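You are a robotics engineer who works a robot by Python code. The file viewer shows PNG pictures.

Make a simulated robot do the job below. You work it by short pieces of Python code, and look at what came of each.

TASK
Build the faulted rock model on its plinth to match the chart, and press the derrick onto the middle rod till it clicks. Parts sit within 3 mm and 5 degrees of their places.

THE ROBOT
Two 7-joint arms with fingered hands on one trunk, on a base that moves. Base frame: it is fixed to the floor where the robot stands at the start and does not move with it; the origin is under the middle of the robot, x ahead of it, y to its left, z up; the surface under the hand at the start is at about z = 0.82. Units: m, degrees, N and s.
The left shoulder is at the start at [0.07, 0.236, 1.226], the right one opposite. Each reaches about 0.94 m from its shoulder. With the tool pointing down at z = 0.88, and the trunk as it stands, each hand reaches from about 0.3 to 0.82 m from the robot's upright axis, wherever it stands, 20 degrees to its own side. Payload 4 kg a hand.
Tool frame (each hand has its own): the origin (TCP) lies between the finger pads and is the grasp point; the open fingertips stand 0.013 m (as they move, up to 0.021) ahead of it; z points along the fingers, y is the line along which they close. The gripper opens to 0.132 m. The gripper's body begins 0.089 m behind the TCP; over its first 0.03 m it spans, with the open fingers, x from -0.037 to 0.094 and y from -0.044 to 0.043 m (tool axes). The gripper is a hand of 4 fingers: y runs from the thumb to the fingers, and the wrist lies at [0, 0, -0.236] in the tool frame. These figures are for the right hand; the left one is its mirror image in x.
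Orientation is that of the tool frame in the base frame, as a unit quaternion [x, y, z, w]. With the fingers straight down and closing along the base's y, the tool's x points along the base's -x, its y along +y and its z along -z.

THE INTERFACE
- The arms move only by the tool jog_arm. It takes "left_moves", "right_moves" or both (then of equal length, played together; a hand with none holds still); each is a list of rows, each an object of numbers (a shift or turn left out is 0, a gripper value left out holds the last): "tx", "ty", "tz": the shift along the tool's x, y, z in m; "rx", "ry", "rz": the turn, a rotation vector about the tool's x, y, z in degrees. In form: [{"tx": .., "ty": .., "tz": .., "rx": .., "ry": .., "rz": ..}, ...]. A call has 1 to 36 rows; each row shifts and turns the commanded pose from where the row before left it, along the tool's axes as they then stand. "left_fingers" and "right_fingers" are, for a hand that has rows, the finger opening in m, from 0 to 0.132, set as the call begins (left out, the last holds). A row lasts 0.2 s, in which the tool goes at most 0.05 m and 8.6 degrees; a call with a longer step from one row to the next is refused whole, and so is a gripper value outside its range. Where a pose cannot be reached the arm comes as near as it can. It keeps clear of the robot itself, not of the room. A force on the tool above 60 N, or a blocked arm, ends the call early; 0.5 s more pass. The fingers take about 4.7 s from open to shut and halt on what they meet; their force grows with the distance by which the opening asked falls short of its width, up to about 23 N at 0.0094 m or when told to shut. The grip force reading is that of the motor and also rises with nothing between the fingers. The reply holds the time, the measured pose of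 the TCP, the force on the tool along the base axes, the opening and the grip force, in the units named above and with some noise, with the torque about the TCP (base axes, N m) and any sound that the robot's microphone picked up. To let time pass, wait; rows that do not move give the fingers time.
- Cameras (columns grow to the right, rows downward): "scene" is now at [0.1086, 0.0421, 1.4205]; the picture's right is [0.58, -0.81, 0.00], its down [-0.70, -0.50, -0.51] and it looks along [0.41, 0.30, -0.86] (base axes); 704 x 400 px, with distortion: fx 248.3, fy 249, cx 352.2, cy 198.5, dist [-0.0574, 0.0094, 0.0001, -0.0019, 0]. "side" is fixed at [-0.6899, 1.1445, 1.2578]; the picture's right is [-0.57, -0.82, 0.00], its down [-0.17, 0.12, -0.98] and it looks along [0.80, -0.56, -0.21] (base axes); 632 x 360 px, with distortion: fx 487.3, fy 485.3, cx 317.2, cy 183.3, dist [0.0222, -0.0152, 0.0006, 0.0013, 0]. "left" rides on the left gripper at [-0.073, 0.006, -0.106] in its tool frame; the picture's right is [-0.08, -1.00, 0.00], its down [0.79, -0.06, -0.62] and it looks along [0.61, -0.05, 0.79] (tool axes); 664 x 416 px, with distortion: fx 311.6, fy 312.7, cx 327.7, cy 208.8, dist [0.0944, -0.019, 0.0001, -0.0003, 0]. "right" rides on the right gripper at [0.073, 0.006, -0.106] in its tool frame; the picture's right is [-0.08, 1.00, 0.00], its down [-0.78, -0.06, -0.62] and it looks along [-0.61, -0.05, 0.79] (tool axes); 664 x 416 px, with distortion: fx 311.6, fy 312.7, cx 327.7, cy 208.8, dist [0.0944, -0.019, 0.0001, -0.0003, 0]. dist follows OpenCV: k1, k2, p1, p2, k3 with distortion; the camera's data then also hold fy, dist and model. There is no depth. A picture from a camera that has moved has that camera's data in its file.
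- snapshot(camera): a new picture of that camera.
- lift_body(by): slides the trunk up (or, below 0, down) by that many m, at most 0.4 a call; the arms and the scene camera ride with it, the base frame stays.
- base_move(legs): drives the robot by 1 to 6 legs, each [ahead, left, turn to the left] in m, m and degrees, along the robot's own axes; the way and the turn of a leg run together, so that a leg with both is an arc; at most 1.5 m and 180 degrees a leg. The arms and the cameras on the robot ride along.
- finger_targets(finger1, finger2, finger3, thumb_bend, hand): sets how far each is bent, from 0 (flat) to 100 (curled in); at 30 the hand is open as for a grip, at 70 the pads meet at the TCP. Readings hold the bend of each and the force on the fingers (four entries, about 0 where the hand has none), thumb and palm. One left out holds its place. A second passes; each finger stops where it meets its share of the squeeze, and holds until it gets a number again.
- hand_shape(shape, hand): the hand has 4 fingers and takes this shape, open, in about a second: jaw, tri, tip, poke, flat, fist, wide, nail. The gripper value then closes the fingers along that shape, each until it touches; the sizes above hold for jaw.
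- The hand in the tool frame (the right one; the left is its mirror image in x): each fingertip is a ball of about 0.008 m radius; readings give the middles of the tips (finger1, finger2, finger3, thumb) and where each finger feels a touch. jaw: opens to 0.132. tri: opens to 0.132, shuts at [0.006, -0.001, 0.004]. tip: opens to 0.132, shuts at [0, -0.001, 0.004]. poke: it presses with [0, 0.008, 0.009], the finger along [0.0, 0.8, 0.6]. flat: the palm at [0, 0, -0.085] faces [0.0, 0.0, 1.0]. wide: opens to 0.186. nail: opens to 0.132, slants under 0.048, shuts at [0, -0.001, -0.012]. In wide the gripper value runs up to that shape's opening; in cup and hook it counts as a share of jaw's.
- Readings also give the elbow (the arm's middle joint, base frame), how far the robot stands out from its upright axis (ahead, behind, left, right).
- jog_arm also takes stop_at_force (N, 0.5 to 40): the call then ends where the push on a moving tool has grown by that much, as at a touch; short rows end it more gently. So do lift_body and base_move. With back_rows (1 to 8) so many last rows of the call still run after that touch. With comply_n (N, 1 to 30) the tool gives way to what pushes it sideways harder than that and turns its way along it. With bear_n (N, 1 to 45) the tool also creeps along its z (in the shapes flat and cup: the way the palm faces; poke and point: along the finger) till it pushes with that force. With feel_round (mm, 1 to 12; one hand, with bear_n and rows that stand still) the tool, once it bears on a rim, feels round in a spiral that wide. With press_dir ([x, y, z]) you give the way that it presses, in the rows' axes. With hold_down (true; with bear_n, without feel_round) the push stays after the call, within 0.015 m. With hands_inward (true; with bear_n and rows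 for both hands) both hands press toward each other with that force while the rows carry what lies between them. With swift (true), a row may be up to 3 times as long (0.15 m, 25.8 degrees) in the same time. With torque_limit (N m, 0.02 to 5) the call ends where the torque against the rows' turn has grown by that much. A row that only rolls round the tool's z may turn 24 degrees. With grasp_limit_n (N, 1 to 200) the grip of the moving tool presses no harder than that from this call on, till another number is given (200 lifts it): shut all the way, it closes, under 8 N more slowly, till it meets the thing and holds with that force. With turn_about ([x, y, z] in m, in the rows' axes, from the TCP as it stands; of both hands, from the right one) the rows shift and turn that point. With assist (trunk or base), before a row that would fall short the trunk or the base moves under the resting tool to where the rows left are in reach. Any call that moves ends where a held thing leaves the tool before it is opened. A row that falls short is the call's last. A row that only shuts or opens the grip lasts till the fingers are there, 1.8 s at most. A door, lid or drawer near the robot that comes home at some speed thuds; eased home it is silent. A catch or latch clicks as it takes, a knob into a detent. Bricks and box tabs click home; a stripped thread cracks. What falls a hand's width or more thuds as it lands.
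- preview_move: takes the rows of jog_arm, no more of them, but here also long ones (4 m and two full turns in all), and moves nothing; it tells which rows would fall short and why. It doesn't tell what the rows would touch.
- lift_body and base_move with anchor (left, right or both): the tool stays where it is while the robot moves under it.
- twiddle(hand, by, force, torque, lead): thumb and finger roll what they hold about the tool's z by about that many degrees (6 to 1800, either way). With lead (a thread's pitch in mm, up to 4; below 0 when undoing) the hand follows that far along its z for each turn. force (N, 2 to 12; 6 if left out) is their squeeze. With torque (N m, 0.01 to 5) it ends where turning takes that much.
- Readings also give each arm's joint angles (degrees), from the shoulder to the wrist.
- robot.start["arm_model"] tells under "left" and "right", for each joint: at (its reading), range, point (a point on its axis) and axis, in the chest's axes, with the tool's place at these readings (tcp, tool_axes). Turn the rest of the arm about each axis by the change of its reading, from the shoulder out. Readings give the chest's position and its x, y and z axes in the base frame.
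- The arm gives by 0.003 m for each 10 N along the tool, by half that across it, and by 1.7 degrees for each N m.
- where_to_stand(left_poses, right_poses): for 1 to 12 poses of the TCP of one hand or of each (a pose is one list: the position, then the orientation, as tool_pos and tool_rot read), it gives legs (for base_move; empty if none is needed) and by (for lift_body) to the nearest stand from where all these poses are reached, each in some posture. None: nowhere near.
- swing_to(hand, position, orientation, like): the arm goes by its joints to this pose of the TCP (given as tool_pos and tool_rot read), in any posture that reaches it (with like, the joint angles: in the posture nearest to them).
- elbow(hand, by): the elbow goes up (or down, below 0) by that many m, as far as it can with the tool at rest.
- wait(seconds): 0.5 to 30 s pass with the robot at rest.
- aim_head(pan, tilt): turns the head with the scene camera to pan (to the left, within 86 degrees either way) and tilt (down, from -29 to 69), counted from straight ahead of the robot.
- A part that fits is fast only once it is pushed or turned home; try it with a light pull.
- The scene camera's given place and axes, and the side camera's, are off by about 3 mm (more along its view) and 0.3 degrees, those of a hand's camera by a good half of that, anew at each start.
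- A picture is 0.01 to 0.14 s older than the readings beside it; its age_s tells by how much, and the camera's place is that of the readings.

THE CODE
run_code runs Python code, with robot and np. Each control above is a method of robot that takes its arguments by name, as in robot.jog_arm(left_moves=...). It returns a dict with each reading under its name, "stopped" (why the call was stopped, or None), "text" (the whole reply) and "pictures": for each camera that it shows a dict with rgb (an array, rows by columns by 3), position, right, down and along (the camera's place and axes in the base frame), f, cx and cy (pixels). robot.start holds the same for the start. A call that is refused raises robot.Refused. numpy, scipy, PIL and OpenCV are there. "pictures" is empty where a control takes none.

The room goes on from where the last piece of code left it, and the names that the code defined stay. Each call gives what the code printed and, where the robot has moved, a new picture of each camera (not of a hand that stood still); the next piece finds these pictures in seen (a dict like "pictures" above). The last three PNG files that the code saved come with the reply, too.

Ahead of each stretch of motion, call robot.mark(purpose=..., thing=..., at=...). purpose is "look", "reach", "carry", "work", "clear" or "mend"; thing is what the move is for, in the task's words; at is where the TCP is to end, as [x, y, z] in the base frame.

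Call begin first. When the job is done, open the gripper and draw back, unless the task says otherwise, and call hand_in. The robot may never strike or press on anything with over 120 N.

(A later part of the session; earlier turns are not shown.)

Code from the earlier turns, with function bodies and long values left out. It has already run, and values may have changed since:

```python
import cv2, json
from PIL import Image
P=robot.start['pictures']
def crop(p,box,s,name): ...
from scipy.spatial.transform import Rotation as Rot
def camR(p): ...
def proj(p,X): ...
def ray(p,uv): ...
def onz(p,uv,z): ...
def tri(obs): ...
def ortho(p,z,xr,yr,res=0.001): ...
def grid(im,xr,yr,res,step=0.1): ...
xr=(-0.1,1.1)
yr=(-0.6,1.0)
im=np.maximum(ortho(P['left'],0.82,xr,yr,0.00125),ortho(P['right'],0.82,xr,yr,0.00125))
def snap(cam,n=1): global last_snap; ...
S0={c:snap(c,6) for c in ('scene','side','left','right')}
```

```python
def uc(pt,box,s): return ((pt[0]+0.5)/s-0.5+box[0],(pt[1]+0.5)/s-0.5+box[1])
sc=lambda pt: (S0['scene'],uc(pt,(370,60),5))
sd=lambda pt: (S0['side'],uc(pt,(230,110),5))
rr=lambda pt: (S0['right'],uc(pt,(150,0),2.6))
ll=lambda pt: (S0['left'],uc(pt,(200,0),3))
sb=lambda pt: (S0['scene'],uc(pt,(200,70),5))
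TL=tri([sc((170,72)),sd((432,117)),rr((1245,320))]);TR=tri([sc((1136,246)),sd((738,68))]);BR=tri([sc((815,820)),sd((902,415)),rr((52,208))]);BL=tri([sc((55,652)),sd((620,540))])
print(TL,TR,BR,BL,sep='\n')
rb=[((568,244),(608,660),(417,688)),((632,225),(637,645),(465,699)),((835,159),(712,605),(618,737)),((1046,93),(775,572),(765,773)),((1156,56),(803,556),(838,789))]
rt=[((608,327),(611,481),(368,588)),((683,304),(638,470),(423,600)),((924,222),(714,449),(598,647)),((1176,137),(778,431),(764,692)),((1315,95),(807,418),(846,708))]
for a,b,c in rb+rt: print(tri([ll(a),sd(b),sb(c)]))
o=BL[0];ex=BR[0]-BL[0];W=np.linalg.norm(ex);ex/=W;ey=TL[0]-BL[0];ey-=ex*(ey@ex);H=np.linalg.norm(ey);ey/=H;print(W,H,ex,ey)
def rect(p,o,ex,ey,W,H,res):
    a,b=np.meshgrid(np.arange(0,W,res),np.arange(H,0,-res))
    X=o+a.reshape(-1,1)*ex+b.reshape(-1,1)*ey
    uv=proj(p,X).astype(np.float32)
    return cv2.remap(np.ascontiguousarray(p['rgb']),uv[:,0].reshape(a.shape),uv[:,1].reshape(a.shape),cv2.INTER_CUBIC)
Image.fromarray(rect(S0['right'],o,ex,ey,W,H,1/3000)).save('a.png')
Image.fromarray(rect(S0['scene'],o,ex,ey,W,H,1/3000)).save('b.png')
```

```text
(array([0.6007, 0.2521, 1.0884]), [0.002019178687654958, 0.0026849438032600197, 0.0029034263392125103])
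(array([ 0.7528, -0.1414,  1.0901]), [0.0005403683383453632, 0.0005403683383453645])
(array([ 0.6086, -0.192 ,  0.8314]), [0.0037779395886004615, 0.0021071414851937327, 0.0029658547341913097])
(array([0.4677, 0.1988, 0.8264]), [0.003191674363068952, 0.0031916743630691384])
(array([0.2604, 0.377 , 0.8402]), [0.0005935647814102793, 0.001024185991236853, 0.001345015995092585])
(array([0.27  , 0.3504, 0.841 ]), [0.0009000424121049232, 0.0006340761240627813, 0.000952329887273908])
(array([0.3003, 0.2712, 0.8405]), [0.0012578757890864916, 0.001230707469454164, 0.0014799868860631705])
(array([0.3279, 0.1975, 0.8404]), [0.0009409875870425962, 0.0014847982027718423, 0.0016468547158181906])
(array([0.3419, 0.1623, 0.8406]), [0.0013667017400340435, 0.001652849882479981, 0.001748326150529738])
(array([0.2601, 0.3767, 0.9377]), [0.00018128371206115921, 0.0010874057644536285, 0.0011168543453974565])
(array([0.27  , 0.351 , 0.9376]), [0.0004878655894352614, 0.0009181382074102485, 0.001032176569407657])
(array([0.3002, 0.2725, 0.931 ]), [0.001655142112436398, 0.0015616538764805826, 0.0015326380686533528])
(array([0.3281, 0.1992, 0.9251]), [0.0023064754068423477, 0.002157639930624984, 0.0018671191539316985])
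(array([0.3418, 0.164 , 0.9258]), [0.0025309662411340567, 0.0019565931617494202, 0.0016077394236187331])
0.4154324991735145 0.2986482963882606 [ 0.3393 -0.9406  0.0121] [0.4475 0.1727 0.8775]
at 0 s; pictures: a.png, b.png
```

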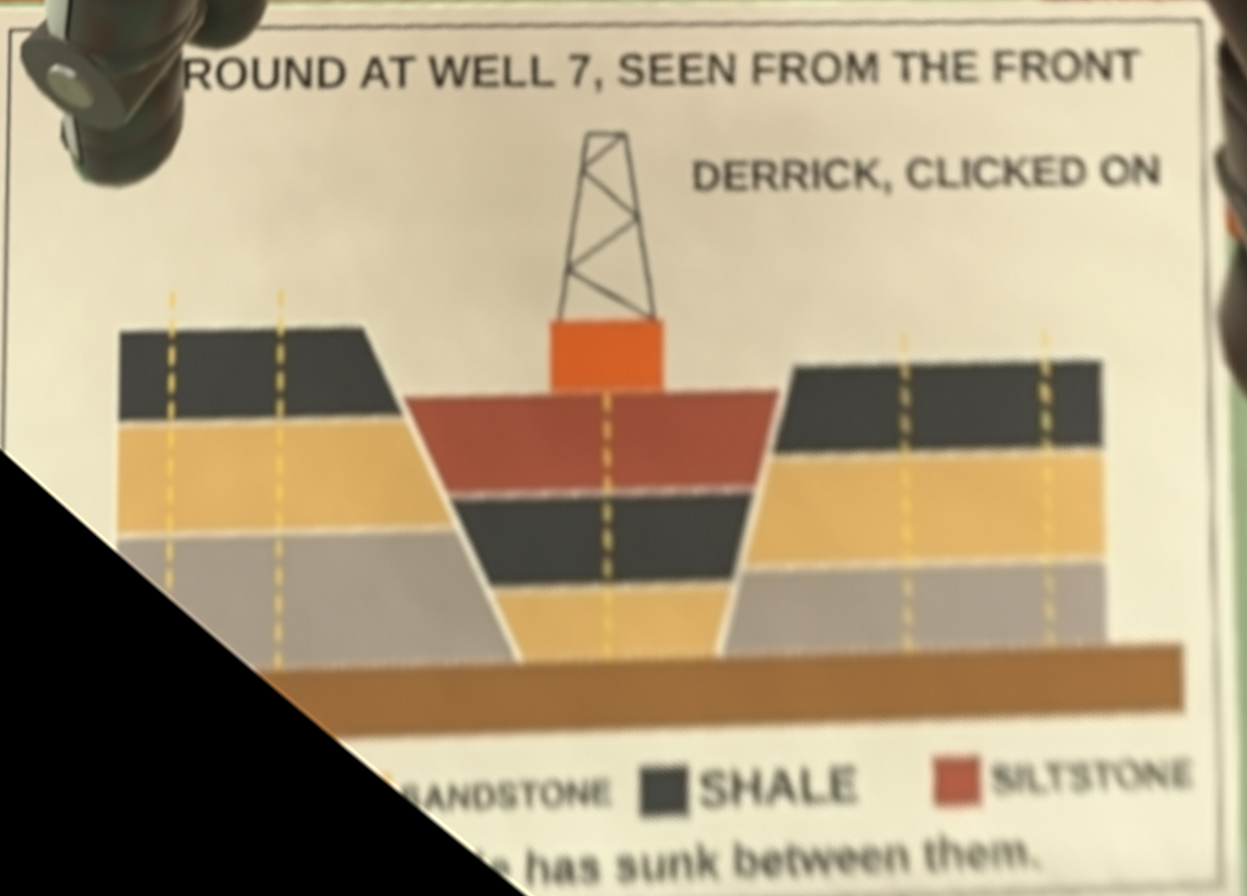

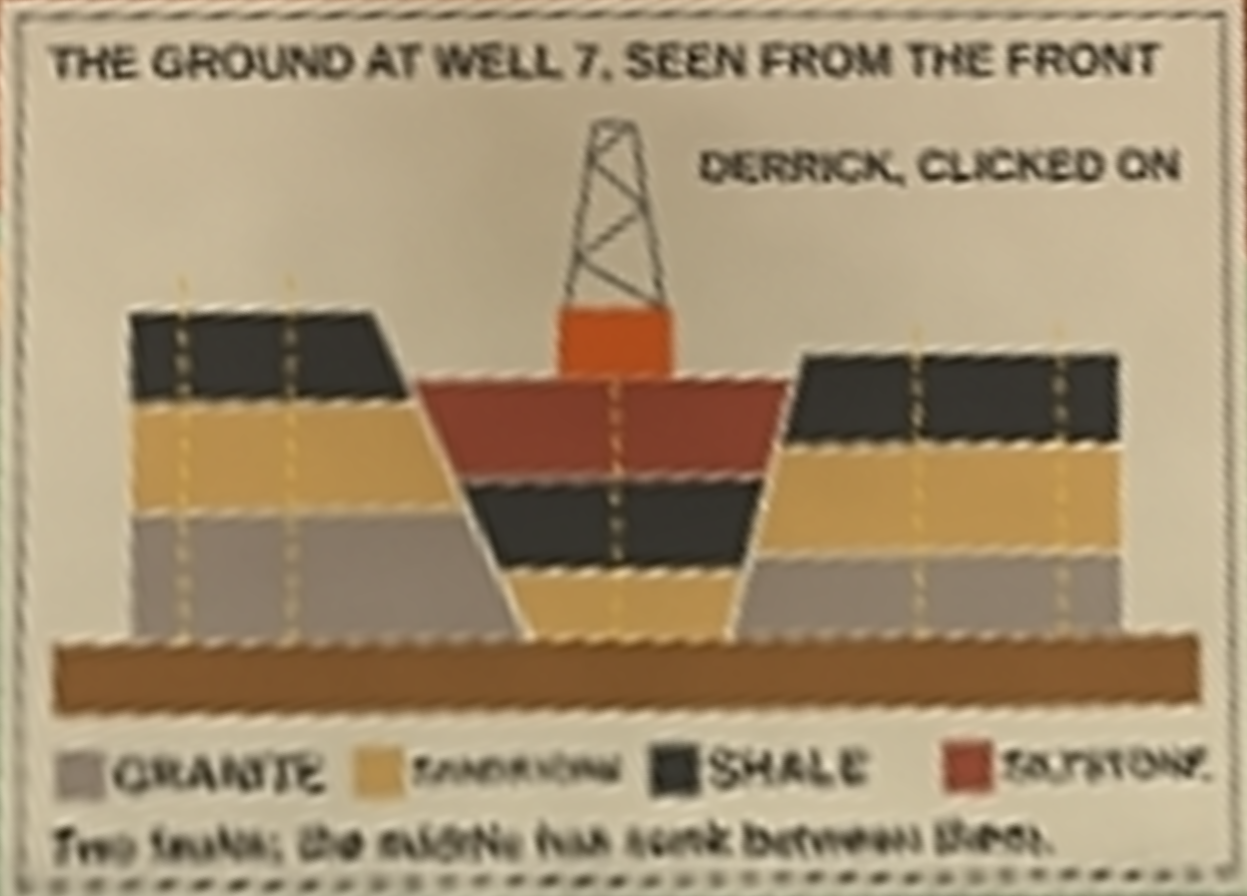

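```python
from scipy.optimize import minimize
ZT=0.822; ZP=0.8405; DEP=0.046
fl=lambda h:-0.023-h*0.4667
fr=lambda h:0.0293+h*0.256
RODS=[-0.1145,-0.086,0,0.0784,0.115]
def mk(col,h0,h1):
    g=0.0004
    if col=='L': prof=[(-0.1285,h0),(fl(h0)-g,h0),(fl(h1)-g,h1),(-0.1285,h1)];holes=RODS[:2]
    if col=='R': prof=[(fr(h0)+g,h0),(0.1295,h0),(0.1295,h1),(fr(h1)+g,h1)];holes=RODS[3:]
    if col=='M': prof=[(fl(h0)+g,h0),(fr(h0)-g,h0),(fr(h1)-g,h1),(fl(h1)+g,h1)];holes=[0]
    s0=float(np.mean(holes))
    return dict(prof=np.array(prof)-[s0,h0],holes=np.array(holes)-s0,s0=s0,h0=h0,H=h1-h0,dep=DEP,hr=0.0045,col=col)
B={'Lg':mk('L',0,.034),'Ls':mk('L',.034,.0635),'Lh':mk('L',.0635,.087),
   'Rg':mk('R',0,.022),'Rs':mk('R',.022,.0515),'Rh':mk('R',.0515,.075),
   'Ms':mk('M',0,.019),'Mh':mk('M',.019,.0425),'Mt':mk('M',.0425,.069)}
B['D']=dict(prof=np.array([(-.0145,0),(.0145,0),(.0145,.0185),(-.0145,.0185)]),holes=np.array([]),s0=0,h0=.069,H=.0185,dep=.029,hr=0.004,col='M')
def verts(b):
    return np.array([[s,d,h] for d in(-b['dep']/2,b['dep']/2) for s,h in b['prof']])
EDG=[(0,1),(1,2),(2,3),(3,0),(4,5),(5,6),(6,7),(7,4),(0,4),(1,5),(2,6),(3,7)]
FAC=[(0,1,2,3),(7,6,5,4),(0,4,5,1),(1,5,6,2),(2,6,7,3),(3,7,4,0)]
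def T_(pos,R):
    T=np.eye(4);T[:3,:3]=R;T[:3,3]=pos;return T
def Tz(x,y,z,yaw): return T_([x,y,z],Rot.from_euler('z',yaw,degrees=True).as_matrix())
def ap(T,X): return np.atleast_2d(X)@T[:3,:3].T+T[:3,3]
def polys(b,T,p):
    V=ap(T,verts(b));out=[];c=V.mean(0)
    for i,f in enumerate(FAC):
        q=V[list(f)];n=np.cross(q[1]-q[0],q[2]-q[1]);n*=np.sign(n@(q.mean(0)-c))
        if n@(np.array(p['position'])-q[0])>0:
            pts=np.concatenate([np.linspace(q[k],q[(k+1)%4],4,endpoint=False) for k in range(4)])
            out.append((i,proj(p,pts)))
    a=np.linspace(0,2*np.pi,20,endpoint=False)
    for s in b['holes']:
        out.append((6,proj(p,ap(T,np.c_[s+b['hr']*np.cos(a),b['hr']*np.sin(a),np.full(20,b['H'])]))))
    return out
def overlay(p,items,box=None,s=6,pad=12,extra=None):
    PL=[q for b,T in items for q in polys(b,T,p)]
    if extra: PL+= [(9,proj(p,e)) for e in extra]
    if box is None:
        A=np.concatenate([q for i,q in PL]);h,w=p['rgb'].shape[:2]
        box=(max(0,int(A[:,0].min())-pad),max(0,int(A[:,1].min())-pad),min(w,int(A[:,0].max())+pad),min(h,int(A[:,1].max())+pad))
    x0,y0,x1,y1=box
    c=cv2.resize(np.ascontiguousarray(p['rgb'][y0:y1,x0:x1]),None,fx=s,fy=s,interpolation=cv2.INTER_CUBIC)
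    for i,q in PL:
        cv2.polylines(c,[np.round(((q-[x0,y0]+0.5)*s-0.5)*16).astype(np.int32)],True,(0,60,255),1,cv2.LINE_AA,4)
    return c
def tile(ims,name,W=1500):
    rows=[];cur=[];w=0
    for im in ims:
        if w+im.shape[1]>W and cur: rows.append(cur);cur=[];w=0
        cur.append(im);w+=im.shape[1]
    rows.append(cur)
    Wm=max(sum(i.shape[1] for i in r) for r in rows);Ht=sum(max(i.shape[0] for i in r) for r in rows)
    o=np.zeros((Ht,Wm,3),np.uint8);y=0
    for r in rows:
        x=0
        for i in r:o[y:y+i.shape[0],x:x+i.shape[1]]=i;x+=i.shape[1]
        y+=max(i.shape[0] for i in r)
    Image.fromarray(o).save(name)
class View:
    def __init__(s,p,b,T,pad=5,mask=None,sig=0.8,ss=8):
        s.p=p;s.sig=sig;s.ss=ss
        A=np.concatenate([q for i,q in polys(b,T,p)]);h,w=p['rgb'].shape[:2]
        s.box=(max(0,int(A[:,0].min())-pad-2),max(0,int(A[:,1].min())-pad-2),min(w,int(A[:,0].max())+pad+3),min(h,int(A[:,1].max())+pad+3))
        x0,y0,x1,y1=s.box
        m=np.zeros((y1-y0,x1-x0),np.uint8);cv2.fillConvexPoly(m,cv2.convexHull((A-[x0,y0]).astype(np.int32)),1)
        m=cv2.dilate(m,cv2.getStructuringElement(cv2.MORPH_ELLIPSE,(2*pad+1,2*pad+1)))>0
        if mask is not None: m&=mask[y0:y1,x0:x1]
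        s.m=m
        im=p['rgb'][y0:y1,x0:x1].astype(np.float32)
        s.im=im[m]
    def res(s,b,T):
        x0,y0,x1,y1=s.box;ss=s.ss
        L=np.full(((y1-y0)*ss,(x1-x0)*ss),7,np.uint8)
        for i,q in polys(b,T,s.p):
            cv2.fillPoly(L,[np.round(((q-[x0,y0]+0.5)*ss-0.5)*16).astype(np.int32)],i,cv2.LINE_8,4)
        A=np.stack([cv2.GaussianBlur(cv2.resize((L==i).astype(np.float32),(x1-x0,y1-y0),interpolation=cv2.INTER_AREA),(0,0),s.sig)[s.m] for i in (0,1,3,4,5,6,7)],1)
        c=np.linalg.solve(A.T@A+1e-3*np.eye(7),A.T@s.im)
        r=s.im-A@c
        bg=c[6]/np.linalg.norm(c[6])
        r=r-0.75*(A[:,6]**2)[:,None]*np.outer(r@bg,bg)   # shade on the table counts less
        return r.ravel()
def fitblock(b,x0,pics,masks=None,z=None,it=2,pad=5,sig=0.8,ss=8):
    x=np.array(x0,float);z=ZT if z is None else z
    for k in range(it):
        vs=[View(p,b,Tz(x[0],x[1],z,x[2]),pad=pad,mask=None if masks is None else masks[i],sig=sig,ss=ss) for i,p in enumerate(pics)]
        f=lambda d:np.mean(np.concatenate([v.res(b,Tz(x[0]+d[0]/1000,x[1]+d[1]/1000,z,x[2]+d[2])) for v in vs])**2)
        r=minimize(f,np.zeros(3),method='Nelder-Mead',options=dict(initial_simplex=np.r_[np.zeros((1,3)),np.eye(3)*(5 if k==0 else 1.5)],xatol=0.05,fatol=0.02))
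        x=x+r.x*[.001,.001,1]
    return x,r.fun
init={'Lg':(0.41,0.72,-76),'Rg':(0.572,0.76,-22),'Lh':(0.517,0.478,-105),'Rh':(0.186,0.55,-110),'Mt':(0.39,0.458,-84),'Ms':(0.39,-0.117,30)}
pose={};ims=[]
for k,x0 in init.items():
    pic=S0['left'] if k=='Rh' else S0['scene']
    cands=[x0]+([(x0[0],x0[1],x0[2]-180)] if k[0]=='M' else [])
    rs=[fitblock(B[k],c,[pic]) for c in cands];print(k,rs)
    pose[k]=min(rs,key=lambda r:r[1])[0]
    T=Tz(pose[k][0],pose[k][1],ZT,pose[k][2])
    ims+=[overlay(pic,[(B[k],T)],s=6 if k!='Rh' else 4),overlay(S0['side'],[(B[k],T)])]
tile(ims,'a.png')
```

```text
Lg [(array([  0.4099,   0.7149, -71.6636]), np.float64(77.49216628601145))]
Rg [(array([  0.5701,   0.7576, -21.2347]), np.float64(137.99463706509965))]
Lh [(array([   0.5143,    0.4769, -105.4617]), np.float64(29.331973599775147))]
Rh [(array([   0.1886,    0.549 , -110.8417]), np.float64(22.918484598832407))]
Mt [(array([  0.3902,   0.4483, -83.3001]), np.float64(43.954145781747364)), (array([   0.3895,    0.4548, -263.7451]), np.float64(26.295832482433607))]
Ms [(array([ 0.3912, -0.1153, 32.132 ]), np.float64(50.191756141758304)), (array([   0.3927,   -0.1146, -148.3765]), np.float64(73.52436102138023))]
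at 0 s; pictures: a.png
```

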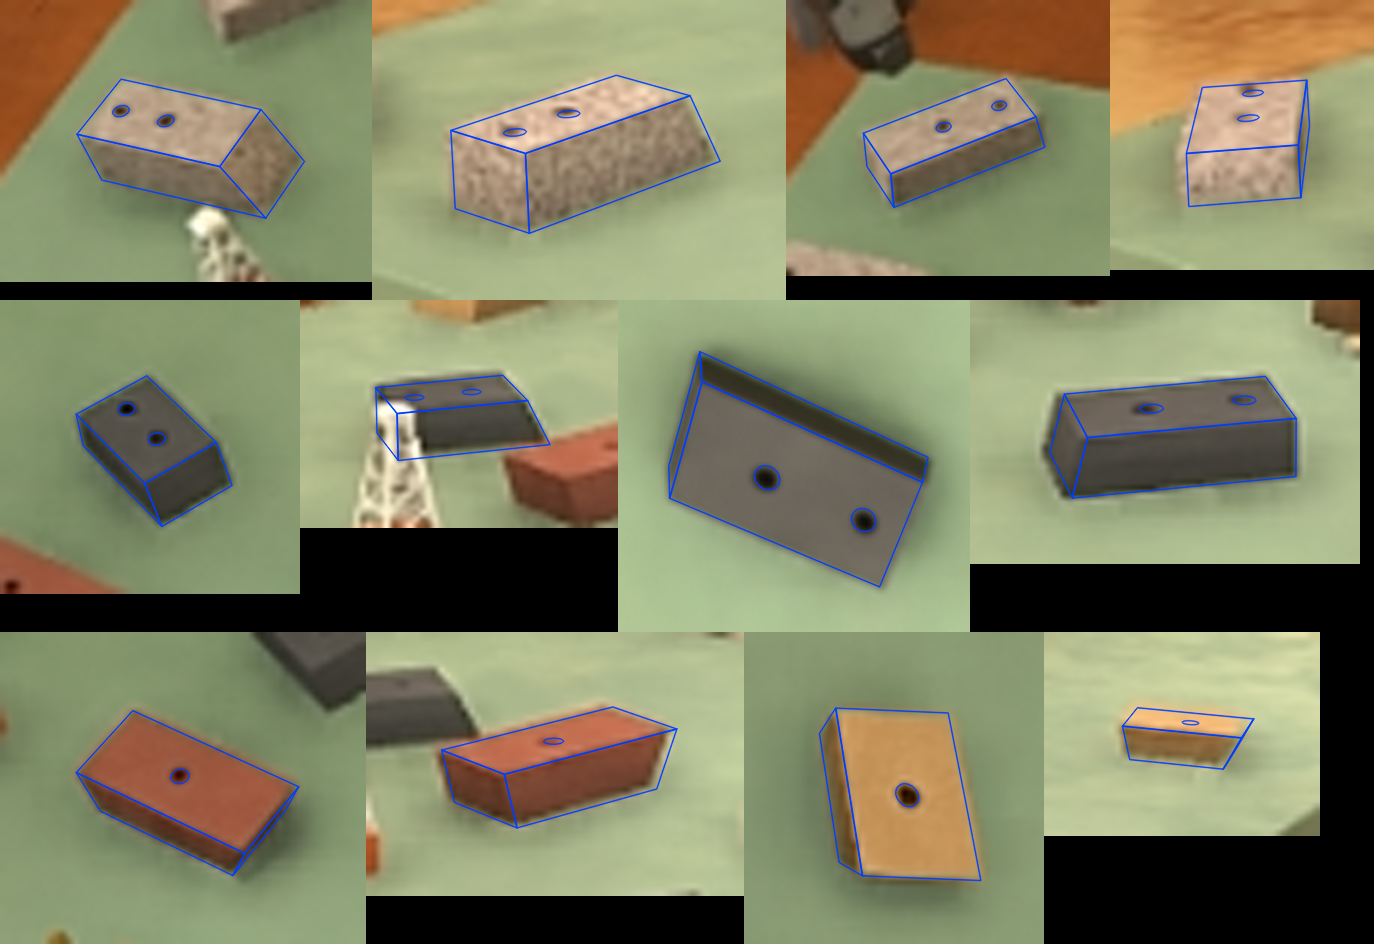

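```python
ims=[]
for nm,c in (('A',(0.745,0.30)),('B',(0.785,0.15))):
    out=[]
    for k in('Ls','Rs'):
        for yaw in range(-180,180,45):
            x,f=fitblock(B[k],(c[0],c[1],yaw),[S0['side']],it=3,ss=4);out.append((f,k,x))
    out.sort(key=lambda r:r[0]);print(nm,out[:4])
    for f,k,x in out[:3]: ims.append(overlay(S0['side'],[(B[k],Tz(x[0],x[1],ZT,x[2]))],s=8))
x,f=fitblock(B['D'],(0.36,0.585,0),[S0['side']]);print(x,f);pose['D']=x
ims+=[overlay(S0[c],[(B['D'],Tz(x[0],x[1],ZT,x[2]))],s=8,pad=25) for c in('side','scene')]
tile(ims,'a.png')
crop(S0['side'],(0,0,632,360),2.2,'b.png')
AM=robot.start['arm_model']
def fk(hand,q):
    m=AM[hand];T=np.eye(4);pts=[]
    for i in range(7):
        a=np.array(m['axis'][i],float);a/=np.linalg.norm(a);p=np.array(m['point'][i])
        pts.append(T[:3,:3]@p+T[:3,3])
        R=cv2.Rodrigues(a*np.radians(q[i]-m['at'][i]))[0]
        T=T@T_(p-R@p,R)
    return T@T_(m['tcp'],np.array(m['tool_axes']).T),np.array(pts)
for h in('left','right'):
    for q in ([0]*7,[0,0,0,90,0,0,0]):
        T,pts=fk(h,q);print(h,q,T,pts,sep='\n')
```

```text
A [(np.float64(184.91739293823989), 'Rs', array([   0.5302,    0.3646, -168.693 ])), (np.float64(211.5374009585448), 'Ls', array([  0.6121,   0.5349, -67.0073])), (np.float64(228.4320794265026), 'Ls', array([  0.7265,   0.3079, 103.0652])), (np.float64(236.07939440469997), 'Rs', array([  0.7151,   0.3384, 111.1554]))]
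B [(np.float64(194.83105867846234), 'Ls', array([  0.7522,   0.163 , -12.5687])), (np.float64(214.5786388536002), 'Ls', array([  0.7523,   0.1614, -23.5704])), (np.float64(223.53427985639317), 'Ls', array([  0.7486,   0.1609, -35.9191])), (np.float64(233.3037652358432), 'Ls', array([   0.7726,    0.1612, -192.6193]))]
[0.3589 0.5867 4.1817] 172.7587990062808
left
[0, 0, 0, 0, 0, 0, 0]
[[ 0.0001  1.      0.0024  0.0694]
 [ 1.     -0.      0.0022  0.235 ]
 [ 0.0022  0.0024 -1.     -0.9415]
 [ 0.      0.      0.      1.    ]]
[[ 0.0669  0.1598  0.0008]
 [ 0.0669  0.233   0.0009]
 [ 0.0672  0.2332 -0.1033]
 [ 0.0992  0.2336 -0.3464]
 [ 0.0685  0.2343 -0.6266]
 [ 0.0687  0.2345 -0.7051]
 [ 0.0689  0.2346 -0.7601]]
left
[0, 0, 0, 90, 0, 0, 0]
[[-0.     -0.0024  1.      0.6943]
 [ 1.     -0.0021  0.      0.2338]
 [ 0.0022  1.      0.0024 -0.3762]
 [ 0.      0.      0.      1.    ]]
[[ 0.0669  0.1598  0.0008]
 [ 0.0669  0.233   0.0009]
 [ 0.0672  0.2332 -0.1033]
 [ 0.0992  0.2336 -0.3464]
 [ 0.3794  0.2338 -0.3771]
 [ 0.4579  0.2338 -0.3769]
 [ 0.5129  0.2338 -0.3767]]
right
[0, 0, 0, 0, 0, 0, 0]
[[ 0.0001  1.      0.0025  0.0691]
 [ 1.     -0.0001  0.0021 -0.236 ]
 [ 0.0021  0.0025 -1.     -0.9424]
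 [ 0.      0.      0.      1.    ]]
[[ 0.0669 -0.1647  0.0001]
 [ 0.0669 -0.238  -0.0001]
 [ 0.0671 -0.2377 -0.1043]
 [ 0.0991 -0.2373 -0.3473]
 [ 0.0683 -0.2367 -0.6276]
 [ 0.0686 -0.2365 -0.706 ]
 [ 0.0687 -0.2364 -0.761 ]]
right
[0, 0, 0, 90, 0, 0, 0]
[[-0.0001 -0.0025  1.      0.6941]
 [ 1.     -0.0021  0.0001 -0.2372]
 [ 0.0021  1.      0.0025 -0.3773]
 [ 0.      0.      0.      1.    ]]
[[ 0.0669 -0.1647  0.0001]
 [ 0.0669 -0.238  -0.0001]
 [ 0.0671 -0.2377 -0.1043]
 [ 0.0991 -0.2373 -0.3473]
 [ 0.3793 -0.2372 -0.3781]
 [ 0.4577 -0.2372 -0.3779]
 [ 0.5127 -0.2372 -0.3778]]
at 0 s; pictures: a.png, b.png
```

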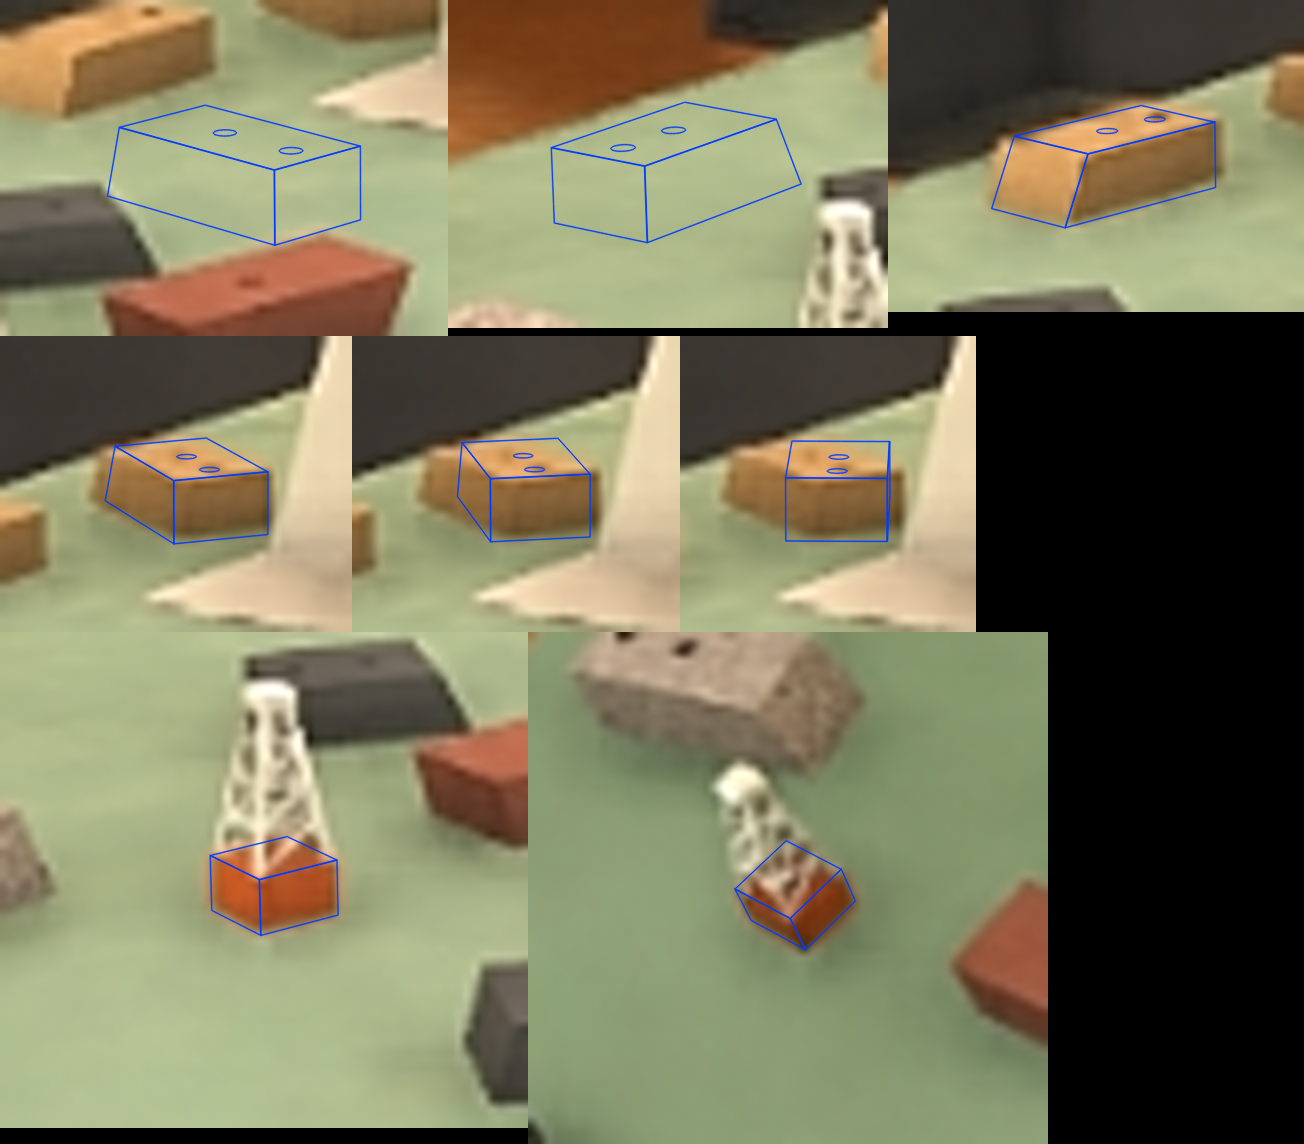

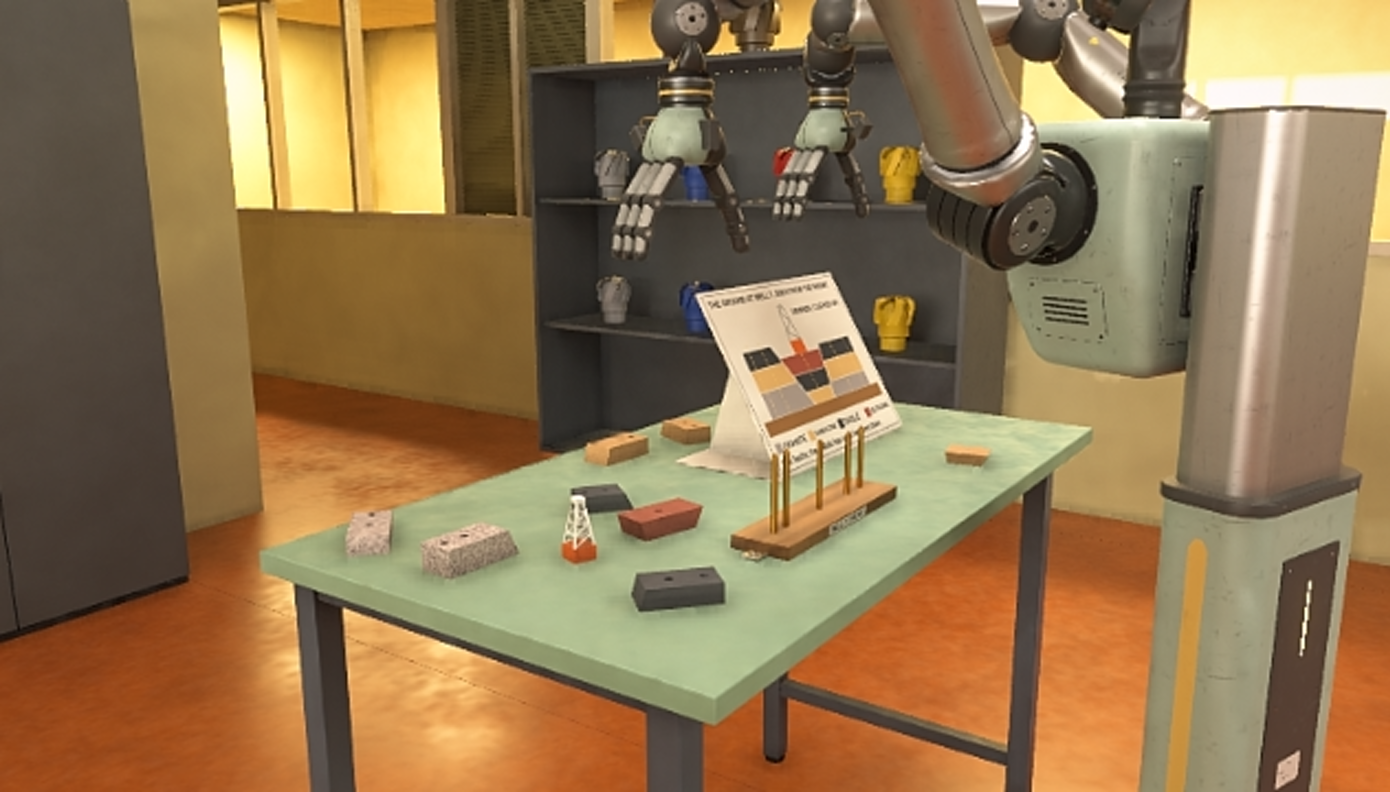

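```python
crop(S0['left'],(380,120,664,416),4,'a.png')
def vint(o1,o2):
    A=[];b=[]
    for p,uv in(o1,o2):
        d=ray(p,uv)[0];n=np.array([-d[1],d[0]]);A.append(n);b.append(n@p['position'][:2])
    return np.linalg.solve(A,b)
s22=lambda pt:(S0['side'],uc(pt,(0,0),2.2))
print('stripe',vint((S0['left'],(476,268)),s22((1196,550))))
print('front-left edge',vint((S0['left'],(482,240)),s22((1160,520))))
tc=[tri([s22((718,699)),(S0['left'],(218.5,211))]),tri([s22((1092,428)),(S0['scene'],(627,355))]),tri([s22((260,552)),(S0['scene'],(250.5,85))])]
print(tc)
```

```text
stripe [-0.1091  0.1129]
front-left edge [-0.061   0.1038]
[(array([-0.0036,  0.648 ,  0.8178]), [0.0006049607869007151, 0.0006049607869007375]), (array([ 0.4237, -0.4654,  0.8238]), [0.0008564586077749519, 0.000856458607775214]), (array([0.5926, 0.8832, 0.8191]), [0.0033367950447476306, 0.0033367950447476705])]
at 0 s; pictures: a.png
```

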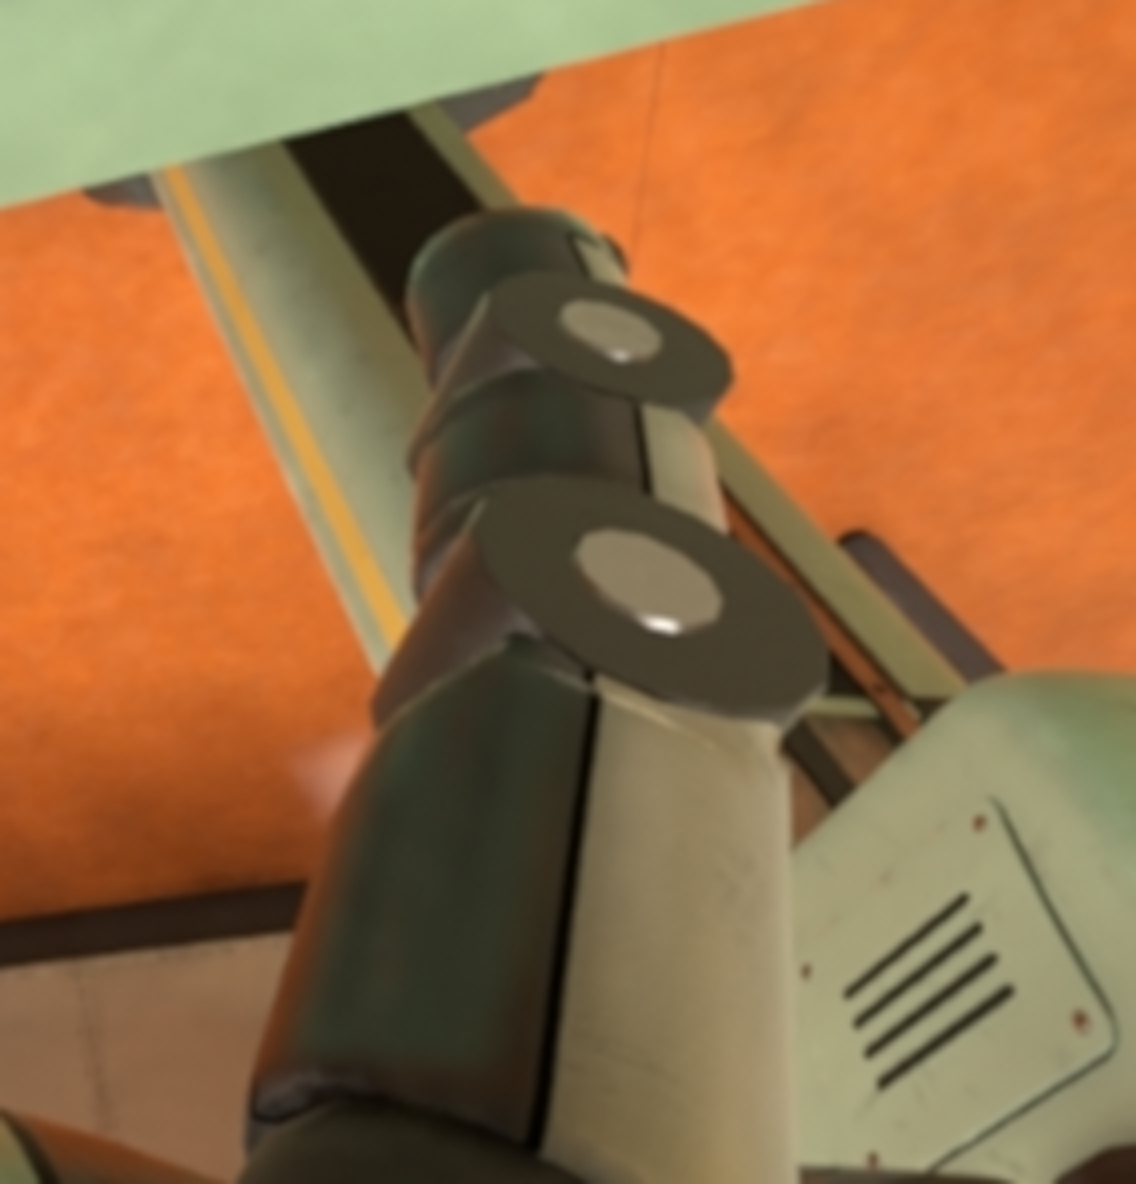

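```python
TH=20.9;U=np.array([np.cos(np.radians(TH)),np.sin(np.radians(TH)),0]);V=np.array([-U[1],U[0],0])
uvw=lambda u,v,z=0:U*u+V*v+np.array([0,0,z])
touv=lambda X:np.array([X[0]*U[0]+X[1]*U[1],X[0]*V[0]+X[1]*V[1]])
PL=np.array([0.3003,0.2708,-69.2])
def target(k):
    b=B[k];T=Tz(PL[0],PL[1],ZP,PL[2]);return T@Tz(b['s0'],0,b['h0'],0)
def Rdown(psi):
    y=np.array([np.cos(np.radians(psi)),np.sin(np.radians(psi)),0]);z=np.array([0,0,-1.]);return np.c_[np.cross(y,z),y,z]
pose['Ls']=np.array([0.73,0.31,103]);pose['Rs']=np.array([0.77,0.155,175])
for k in pose: print(k,touv(pose[k]),(pose[k][2]-PL[2]+180)%360-180)
print([ (touv(c[0]),c[0][2]) for c in (TL,TR,BL,BR)])
CH=np.array([uvw(0.505+(0.655-0.505)*a,-0.402+0.425*b,0.825+0.267*a) for a in np.linspace(0,1,12) for b in np.linspace(0,1,22)])
print('chart foot',touv(onz(S0['side'],uc((388,497),(230,110),5),ZT)[0]))
# fast analytic posture family
def rot(a,t):
    return cv2.Rodrigues(np.asarray(a,float)*t)[0]
Z0={}
for h in('left','right'):
    m=AM[h];T=np.eye(4);ax=[]
    for i in range(7):
        a=np.array(m['axis'][i],float);a/=np.linalg.norm(a);ax.append(T[:3,:3]@a);T[:3,:3]=T[:3,:3]@rot(a,np.radians(-m['at'][i]))
    Z0[h]=np.round(ax);print(h,Z0[h].tolist())
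```

```text
Lg [0.638  0.5216] -2.463624374242954
Rg [0.8029 0.5044] 47.965265504412685
Lh [0.6506 0.2621] -36.26167300405132
Rh [0.3721 0.4456] -41.64168827932116
Mt [0.5261 0.286 ] 165.45490698368718
Ms [ 0.3244 -0.2473] 101.33198292680657
D [0.5446 0.4201] 73.38174724343455
Ls [0.7926 0.0292] 172.2
Rs [ 0.7746 -0.1299] -115.80000000000001
[(array([0.6511, 0.0212]), np.float64(1.0884257550652081)), (array([ 0.6528, -0.4007]), np.float64(1.090119375796874)), (array([0.5078, 0.0188]), np.float64(0.826394769297854)), (array([ 0.5001, -0.3965]), np.float64(0.8314326833958073))]
chart foot [ 0.7062 -0.001 ]
left [[0.0, -1.0, -0.0], [1.0, 0.0, 0.0], [-0.0, -0.0, 1.0], [-0.0, -1.0, -0.0], [1.0, 0.0, 0.0], [0.0, -1.0, -0.0], [-0.0, -0.0, 1.0]]
right [[0.0, -1.0, -0.0], [-1.0, 0.0, -0.0], [0.0, 0.0, -1.0], [-0.0, -1.0, -0.0], [-1.0, 0.0, -0.0], [-0.0, -1.0, -0.0], [0.0, 0.0, -1.0]]
at 0 s; pictures: none, as the robot has not moved
```

```python
AX={h:np.array([np.array(a)/np.linalg.norm(a) for a in AM[h]['axis']]) for h in AM}
def fkN(h,Q):
    m=AM[h];N=len(Q);R=np.tile(np.eye(3),(N,1,1));t=np.zeros((N,3));P_=[];A_=[]
    for i in range(7):
        a=AX[h][i];p=np.array(m['point'][i]);P_.append(R@p+t);A_.append(R@a)
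        th=np.radians(Q[:,i]-m['at'][i]);K=np.array([[0,-a[2],a[1]],[a[2],0,-a[0]],[-a[1],a[0],0]])
        Ri=np.eye(3)+np.sin(th)[:,None,None]*K+(1-np.cos(th))[:,None,None]*(K@K)
        t=t+np.einsum('nij,nj->ni',R,p-Ri@p);R=R@Ri
    return R@np.array(m['tcp'])+t,R@np.array(m['tool_axes']).T,np.stack(P_,1),np.stack(A_,1)
def ikN(h,Tc,Q,it=60,centre=0.0):
    lim=np.array(AM[h]['range']);Q=Q.copy()
    for k in range(it):
        p,R,P_,A_=fkN(h,Q)
        e=np.c_[Tc[:3,3]-p,0.3*Rot.from_matrix(Tc[:3,:3]@R.transpose(0,2,1)).as_rotvec()]
        J=np.concatenate([np.cross(A_,p[:,None]-P_),0.3*A_],2).transpose(0,2,1)
        n=np.linalg.norm(e,axis=1,keepdims=True);e2=e*np.minimum(1,0.15/(n+1e-9))
        dq=np.einsum('nji,nj->ni',J,np.linalg.solve(J@J.transpose(0,2,1)+2e-4*np.eye(6),e2[...,None])[...,0])
        Q=np.clip(Q+np.degrees(dq),lim[:,0],lim[:,1])
    return Q,n[:,0]
def chestT(u,v,hd,lift): return Tz(*uvw(u,v)[:2],1.226+lift,TH+hd)
def clear(h,Q,C):
    p,R,P_,A_=fkN(h,Q)
    seg=lambda a,b,n=7:np.stack([a+(b-a)*t for t in np.linspace(0,1,n)],1)
    up=seg(P_[:,1],P_[:,3]);fo=np.concatenate([seg(P_[:,3],P_[:,4]),seg(P_[:,5],p-0.1*R[:,:,2],4)],1)
    W=np.concatenate([up,fo],1)@C[:3,:3].T+C[:3,3]
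    dch=np.linalg.norm(W[:,:,None]-CH,axis=3).min((1,2))-0.05
    lo=np.array([-0.28,-0.16,-0.18]);hi=np.array([0.165,0.16,0.25])
    dself=np.linalg.norm(np.maximum(0,np.maximum(lo-fo,fo-hi)),axis=2).min(1)-0.05
    lim=np.array(AM[h]['range']);mar=np.minimum(Q-lim[:,0],lim[:,1]-Q)
    return dch,dself,mar,W[:,6]
rng=np.random.default_rng(0)
def family(h,Tw,C,N=120):
    lim=np.array(AM[h]['range']);Q=lim[:,0]+rng.random((N,7))*(lim[:,1]-lim[:,0])
    Q,e=ikN(h,np.linalg.inv(C)@Tw,Q);return Q[e<0.001]
def best(h,Tw,C,N=120):
    Q=family(h,Tw,C,N)
    if len(Q)==0:return None
    dch,ds,mar,el=clear(h,Q,C);s=np.minimum(np.minimum(dch*500,ds*1000),mar[:,:6].min(1));i=s.argmax()
    return s[i],Q[i].round(),dch[i].round(3),ds[i].round(3),el[i,2].round(2)
pts={'Lg':(0.638,0.52,0.85),'Rg':(0.80,0.505,0.845),'Rg+':(0.80,0.505,0.90),'Rh':(0.372,0.445,0.85),'Ms':(0.324,-0.247,0.845),'Ls':(0.793,0.04,0.85),'Rs':(0.785,-0.13,0.85),'Mh?':(0.8,-0.3,0.85),
     'L0':(0.377,0.235,0.865),'L1':(0.377,0.235,0.98),'M0':(0.377,0.146,0.865),'M1':(0.377,0.146,0.98),'R0':(0.377,0.06,0.865),'R1':(0.377,0.06,0.98)}
import time;t0=time.time()
for st in [(0.13,0.1,0,0.1),(0.13,0.1,0,0.2),(0.17,0.05,0,0.2)]:
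    C=chestT(*st);print(st)
    for k,p in pts.items():
        print('  ',k,[best(h,T_(uvw(*p),Rdown(TH+0)),C,60) for h in('left','right')])
print(time.time()-t0)
```

```text
, -22., -15.,  10., -16., -75.,  41.]), np.float64(0.049), np.float64(0.151), np.float64(1.21)), (np.float64(10.865825684595224), array([ 65.,  -6., -31.,  15., -65., -62.,  82.]), np.float64(0.022), np.float64(0.176), np.float64(1.21))]
   Rs [None, (np.float64(17.833830769231398), array([  82.,   17., -113.,   46.,  -66.,   12.,  123.]), np.float64(0.064), np.float64(0.232), np.float64(1.27))]
   Mh? [None, (np.float64(14.207947235515071), array([  78.,   17., -128.,   16.,  -63.,   35.,  102.]), np.float64(0.05), np.float64(0.227), np.float64(1.24))]
   L0 [(np.float64(4.8025794255686804), array([ -19.,   25.,  -38.,  139.,   20., -110.,   25.]), np.float64(0.228), np.float64(0.024), np.float64(1.01)), (np.float64(5.638384447602675), array([  76.,  -17., -108.,  100.,  -78.,  -15., -153.]), np.float64(0.159), np.float64(0.043), np.float64(1.24))]
   L1 [None, (np.float64(4.033215256765708), array([ 103.,  -19., -103.,  111.,  -69.,    5., -140.]), np.float64(0.268), np.float64(0.027), np.float64(1.39))]
   M0 [(np.float64(13.045442323221124), array([  97.,   -2., -132.,  131.,  -51.,  -20., -147.]), np.float64(0.168), np.float64(0.043), np.float64(1.35)), (np.float64(5.281729893182614), array([ 101.,  -18., -128.,  119.,  -48.,   -9., -141.]), np.float64(0.168), np.float64(0.041), np.float64(1.37))]
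   M1 [(np.float64(1.6592537031421273), array([  95.,   10., -102.,  142.,  -79.,   -6., -139.]), np.float64(0.217), np.float64(0.032), np.float64(1.35)), (np.float64(15.574651970723146), array([ 106.,   -7., -107.,  128.,  -66.,    1., -137.]), np.float64(0.217), np.float64(0.031), np.float64(1.41))]
   R0 [(np.float64(0.0), array([  72.,   -1., -106.,  117.,  -84.,  -23., -151.]), np.float64(0.134), np.float64(0.043), np.float64(1.21)), (np.float64(13.436958995589208), array([ 100.,   -6., -134.,  130.,  -48.,  -18., -145.]), np.float64(0.134), np.float64(0.043), np.float64(1.37))]
   R1 [(np.float64(14.287007056178908), array([ 103.,   -5., -105.,  130.,  -69.,   -0., -137.]), np.float64(0.189), np.float64(0.032), np.float64(1.4)), (np.float64(3.132121064073459), array([  95.,    9., -102.,  141.,  -79.,   -5., -139.]), np.float64(0.189), np.float64(0.032), np.float64(1.35))]
(0.13, 0.1, 0, 0.2)
   Lg [(np.float64(30.78498635865364), array([  70.,   51., -109.,   71.,  -53.,   -2.,  112.]), np.float64(0.447), np.float64(0.297), np.float64(1.33)), None]
   Rg [None, None]
   Rg+ [(np.float64(32.69564879791467), array([ 46.,  13.,  10.,  35., -11., -82.,  -6.]), np.float64(0.396), np.float64(0.181), np.float64(1.21)), None]
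   Rh [(np.float64(24.726111967209505), array([ -7.,  69., -38., 119., -57., -40., 113.]), np.float64(0.408), np.float64(0.206), np.float64(1.28)), None]
   Ms [None, (np.float64(21.74720910148646), array([-37.,  55.,  -6., 122., -62., -48., 100.]), np.float64(0.167), np.float64(0.201), np.float64(1.25))]
   Ls [None, (np.float64(4.223724205553399), array([ 55., -13., -11.,  10.,  -3., -66.,  20.]), np.float64(0.008), np.float64(0.146), np.float64(1.26))]
   Rs [None, (np.float64(13.894367533919043), array([ 55.,  -9.,  27.,  17.,  53., -55., -57.]), np.float64(0.029), np.float64(0.155), np.float64(1.25))]
   Mh? [None, None]
   L0 [(np.float64(20.605863224376662), array([-19.,  24., -44., 123.,  42., -94.,   6.]), np.float64(0.228), np.float64(0.099), np.float64(1.11)), (np.float64(16.795786289385518), array([  1.,  -4., -62.,  94.,  -7., -98.,  69.]), np.float64(0.228), np.float64(0.109), np.float64(1.08))]
   L1 [(np.float64(2.220702793387858), array([ -27.,   11.,  -24.,  141.,   -3., -113.,   29.]), np.float64(0.268), np.float64(0.014), np.float64(1.11)), (np.float64(4.2773940573809455), array([  78.,  -17., -107.,  101.,  -80.,  -14., -151.]), np.float64(0.245), np.float64(0.037), np.float64(1.35))]
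   M0 [(np.float64(18.63659337044274), array([-16.,  15., -44., 118.,   0., -96.,  46.]), np.float64(0.168), np.float64(0.103), np.float64(1.09)), (np.float64(16.18743888756262), array([ -6.,   7., -54., 108.,  -9., -99.,  63.]), np.float64(0.168), np.float64(0.11), np.float64(1.08))]
   M1 [(np.float64(11.945085289099154), array([  88.,    7., -120.,  132.,  -68.,  -21., -149.]), np.float64(0.217), np.float64(0.037), np.float64(1.4)), (np.float64(9.643651767092749), array([  83.,   -6., -112.,  118.,  -74.,  -16., -147.]), np.float64(0.217), np.float64(0.037), np.float64(1.37))]
   R0 [(np.float64(16.467117322819504), array([ -4.,  10., -59., 109.,   8., -99.,  52.]), np.float64(0.134), np.float64(0.108), np.float64(1.08)), (np.float64(21.314522073905493), array([  71.,    7., -126.,  114.,  -62.,  -32., -166.]), np.float64(0.134), np.float64(0.095), np.float64(1.3))]
   R1 [(np.float64(16.115509247679963), array([  88.,   -7., -116.,  121.,  -68.,  -14., -145.]), np.float64(0.189), np.float64(0.037), np.float64(1.4)), (np.float64(12.044385558824672), array([ 103.,   -7., -133.,  132.,  -46.,  -16., -143.]), np.float64(0.189), np.float64(0.037), np.float64(1.49))]
(0.17, 0.05, 0, 0.2)
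   Lg [(np.float64(33.55390050951761), array([  69.,   59., -110.,   76.,  -50.,   -2.,  108.]), np.float64(0.447), np.float64(0.316), np.float64(1.34)), None]
   Rg [(np.float64(29.14414435025789), array([ 42.,  14.,  17.,  31.,   4., -76., -26.]), np.float64(0.352), np.float64(0.179), np.float64(1.2)), None]
   Rg+ [(np.float64(33.765552759462395), array([ 43.,  22.,  12.,  36., -45., -80.,  22.]), np.float64(0.398), np.float64(0.204), np.float64(1.22)), None]
   Rh [(np.float64(24.59132220362153), array([-41.,  69.,  -7., 119., -52., -37.,  99.]), np.float64(0.408), np.float64(0.236), np.float64(1.31)), None]
   Ms [None, (np.float64(17.10394011462853), array([-44.,  39.,  -1., 127., -64., -60.,  90.]), np.float64(0.167), np.float64(0.164), np.float64(1.21))]
   Ls [(np.float64(9.81739551120377), array([ 48., -13., -24.,  23., -29., -70.,  53.]), np.float64(0.063), np.float64(0.124), np.float64(1.23)), (np.float64(11.48969637176673), array([ 52., -11., -29.,  19., -40., -65.,  64.]), np.float64(0.023), np.float64(0.135), np.float64(1.24))]
   Rs [None, (np.float64(22.376182447499566), array([  69.,   12., -106.,   42.,  -62.,    1.,  123.]), np.float64(0.079), np.float64(0.204), np.float64(1.3))]
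   Mh? [None, (np.float64(25.804130138242407), array([  69.,   21., -112.,   29.,  -58.,   14.,  106.]), np.float64(0.079), np.float64(0.223), np.float64(1.3))]
   L0 [(np.float64(16.243499086041084), array([-25.,  28., -44., 127.,  68., -91., -18.]), np.float64(0.228), np.float64(0.095), np.float64(1.13)), (np.float64(13.747799103704724), array([  2.,  -9., -67.,  88., -15., -97.,  83.]), np.float64(0.228), np.float64(0.103), np.float64(1.09))]
   L1 [None, (np.float64(0.07905642280515224), array([   2.,  -13.,  -69.,  102.,   -5., -115.,   74.]), np.float64(0.268), np.float64(0.007), np.float64(1.09))]
   M0 [(np.float64(20.276007291577926), array([ -8.,  30., -67., 123.,  55., -95.,  16.]), np.float64(0.168), np.float64(0.098), np.float64(1.11)), (np.float64(16.13539675433975), array([ -2.,   4., -68., 104.,   1., -99.,  67.]), np.float64(0.168), np.float64(0.101), np.float64(1.08))]
   M1 [(np.float64(1.3823702679239616), array([ 100.,   -2., -137.,  142.,  -49.,  -28., -141.]), np.float64(0.217), np.float64(0.001), np.float64(1.46)), (np.float64(1.3095312788979838), array([  77.,  -15., -109.,  112.,  -81.,  -17., -142.]), np.float64(0.217), np.float64(0.001), np.float64(1.34))]
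   R0 [(np.float64(17.834102700448554), array([-17.,  13., -45., 117., -26., -97.,  73.]), np.float64(0.134), np.float64(0.101), np.float64(1.09)), (np.float64(17.39280998990921), array([ -8.,  16., -62., 115.,   6., -98.,  57.]), np.float64(0.134), np.float64(0.101), np.float64(1.09))]
   R1 [(np.float64(0.0), array([  75.,    1., -110.,  130.,  -84.,  -25., -139.]), np.float64(0.189), np.float64(0.001), np.float64(1.33)), (np.float64(0.0), array([ 109.,  -23., -131.,  130.,  -40.,  -13., -130.]), np.float64(0.189), np.float64(0.001), np.float64(1.51))]
2.950052499771118
at 0 s; pictures: none, as the robot has not moved
```

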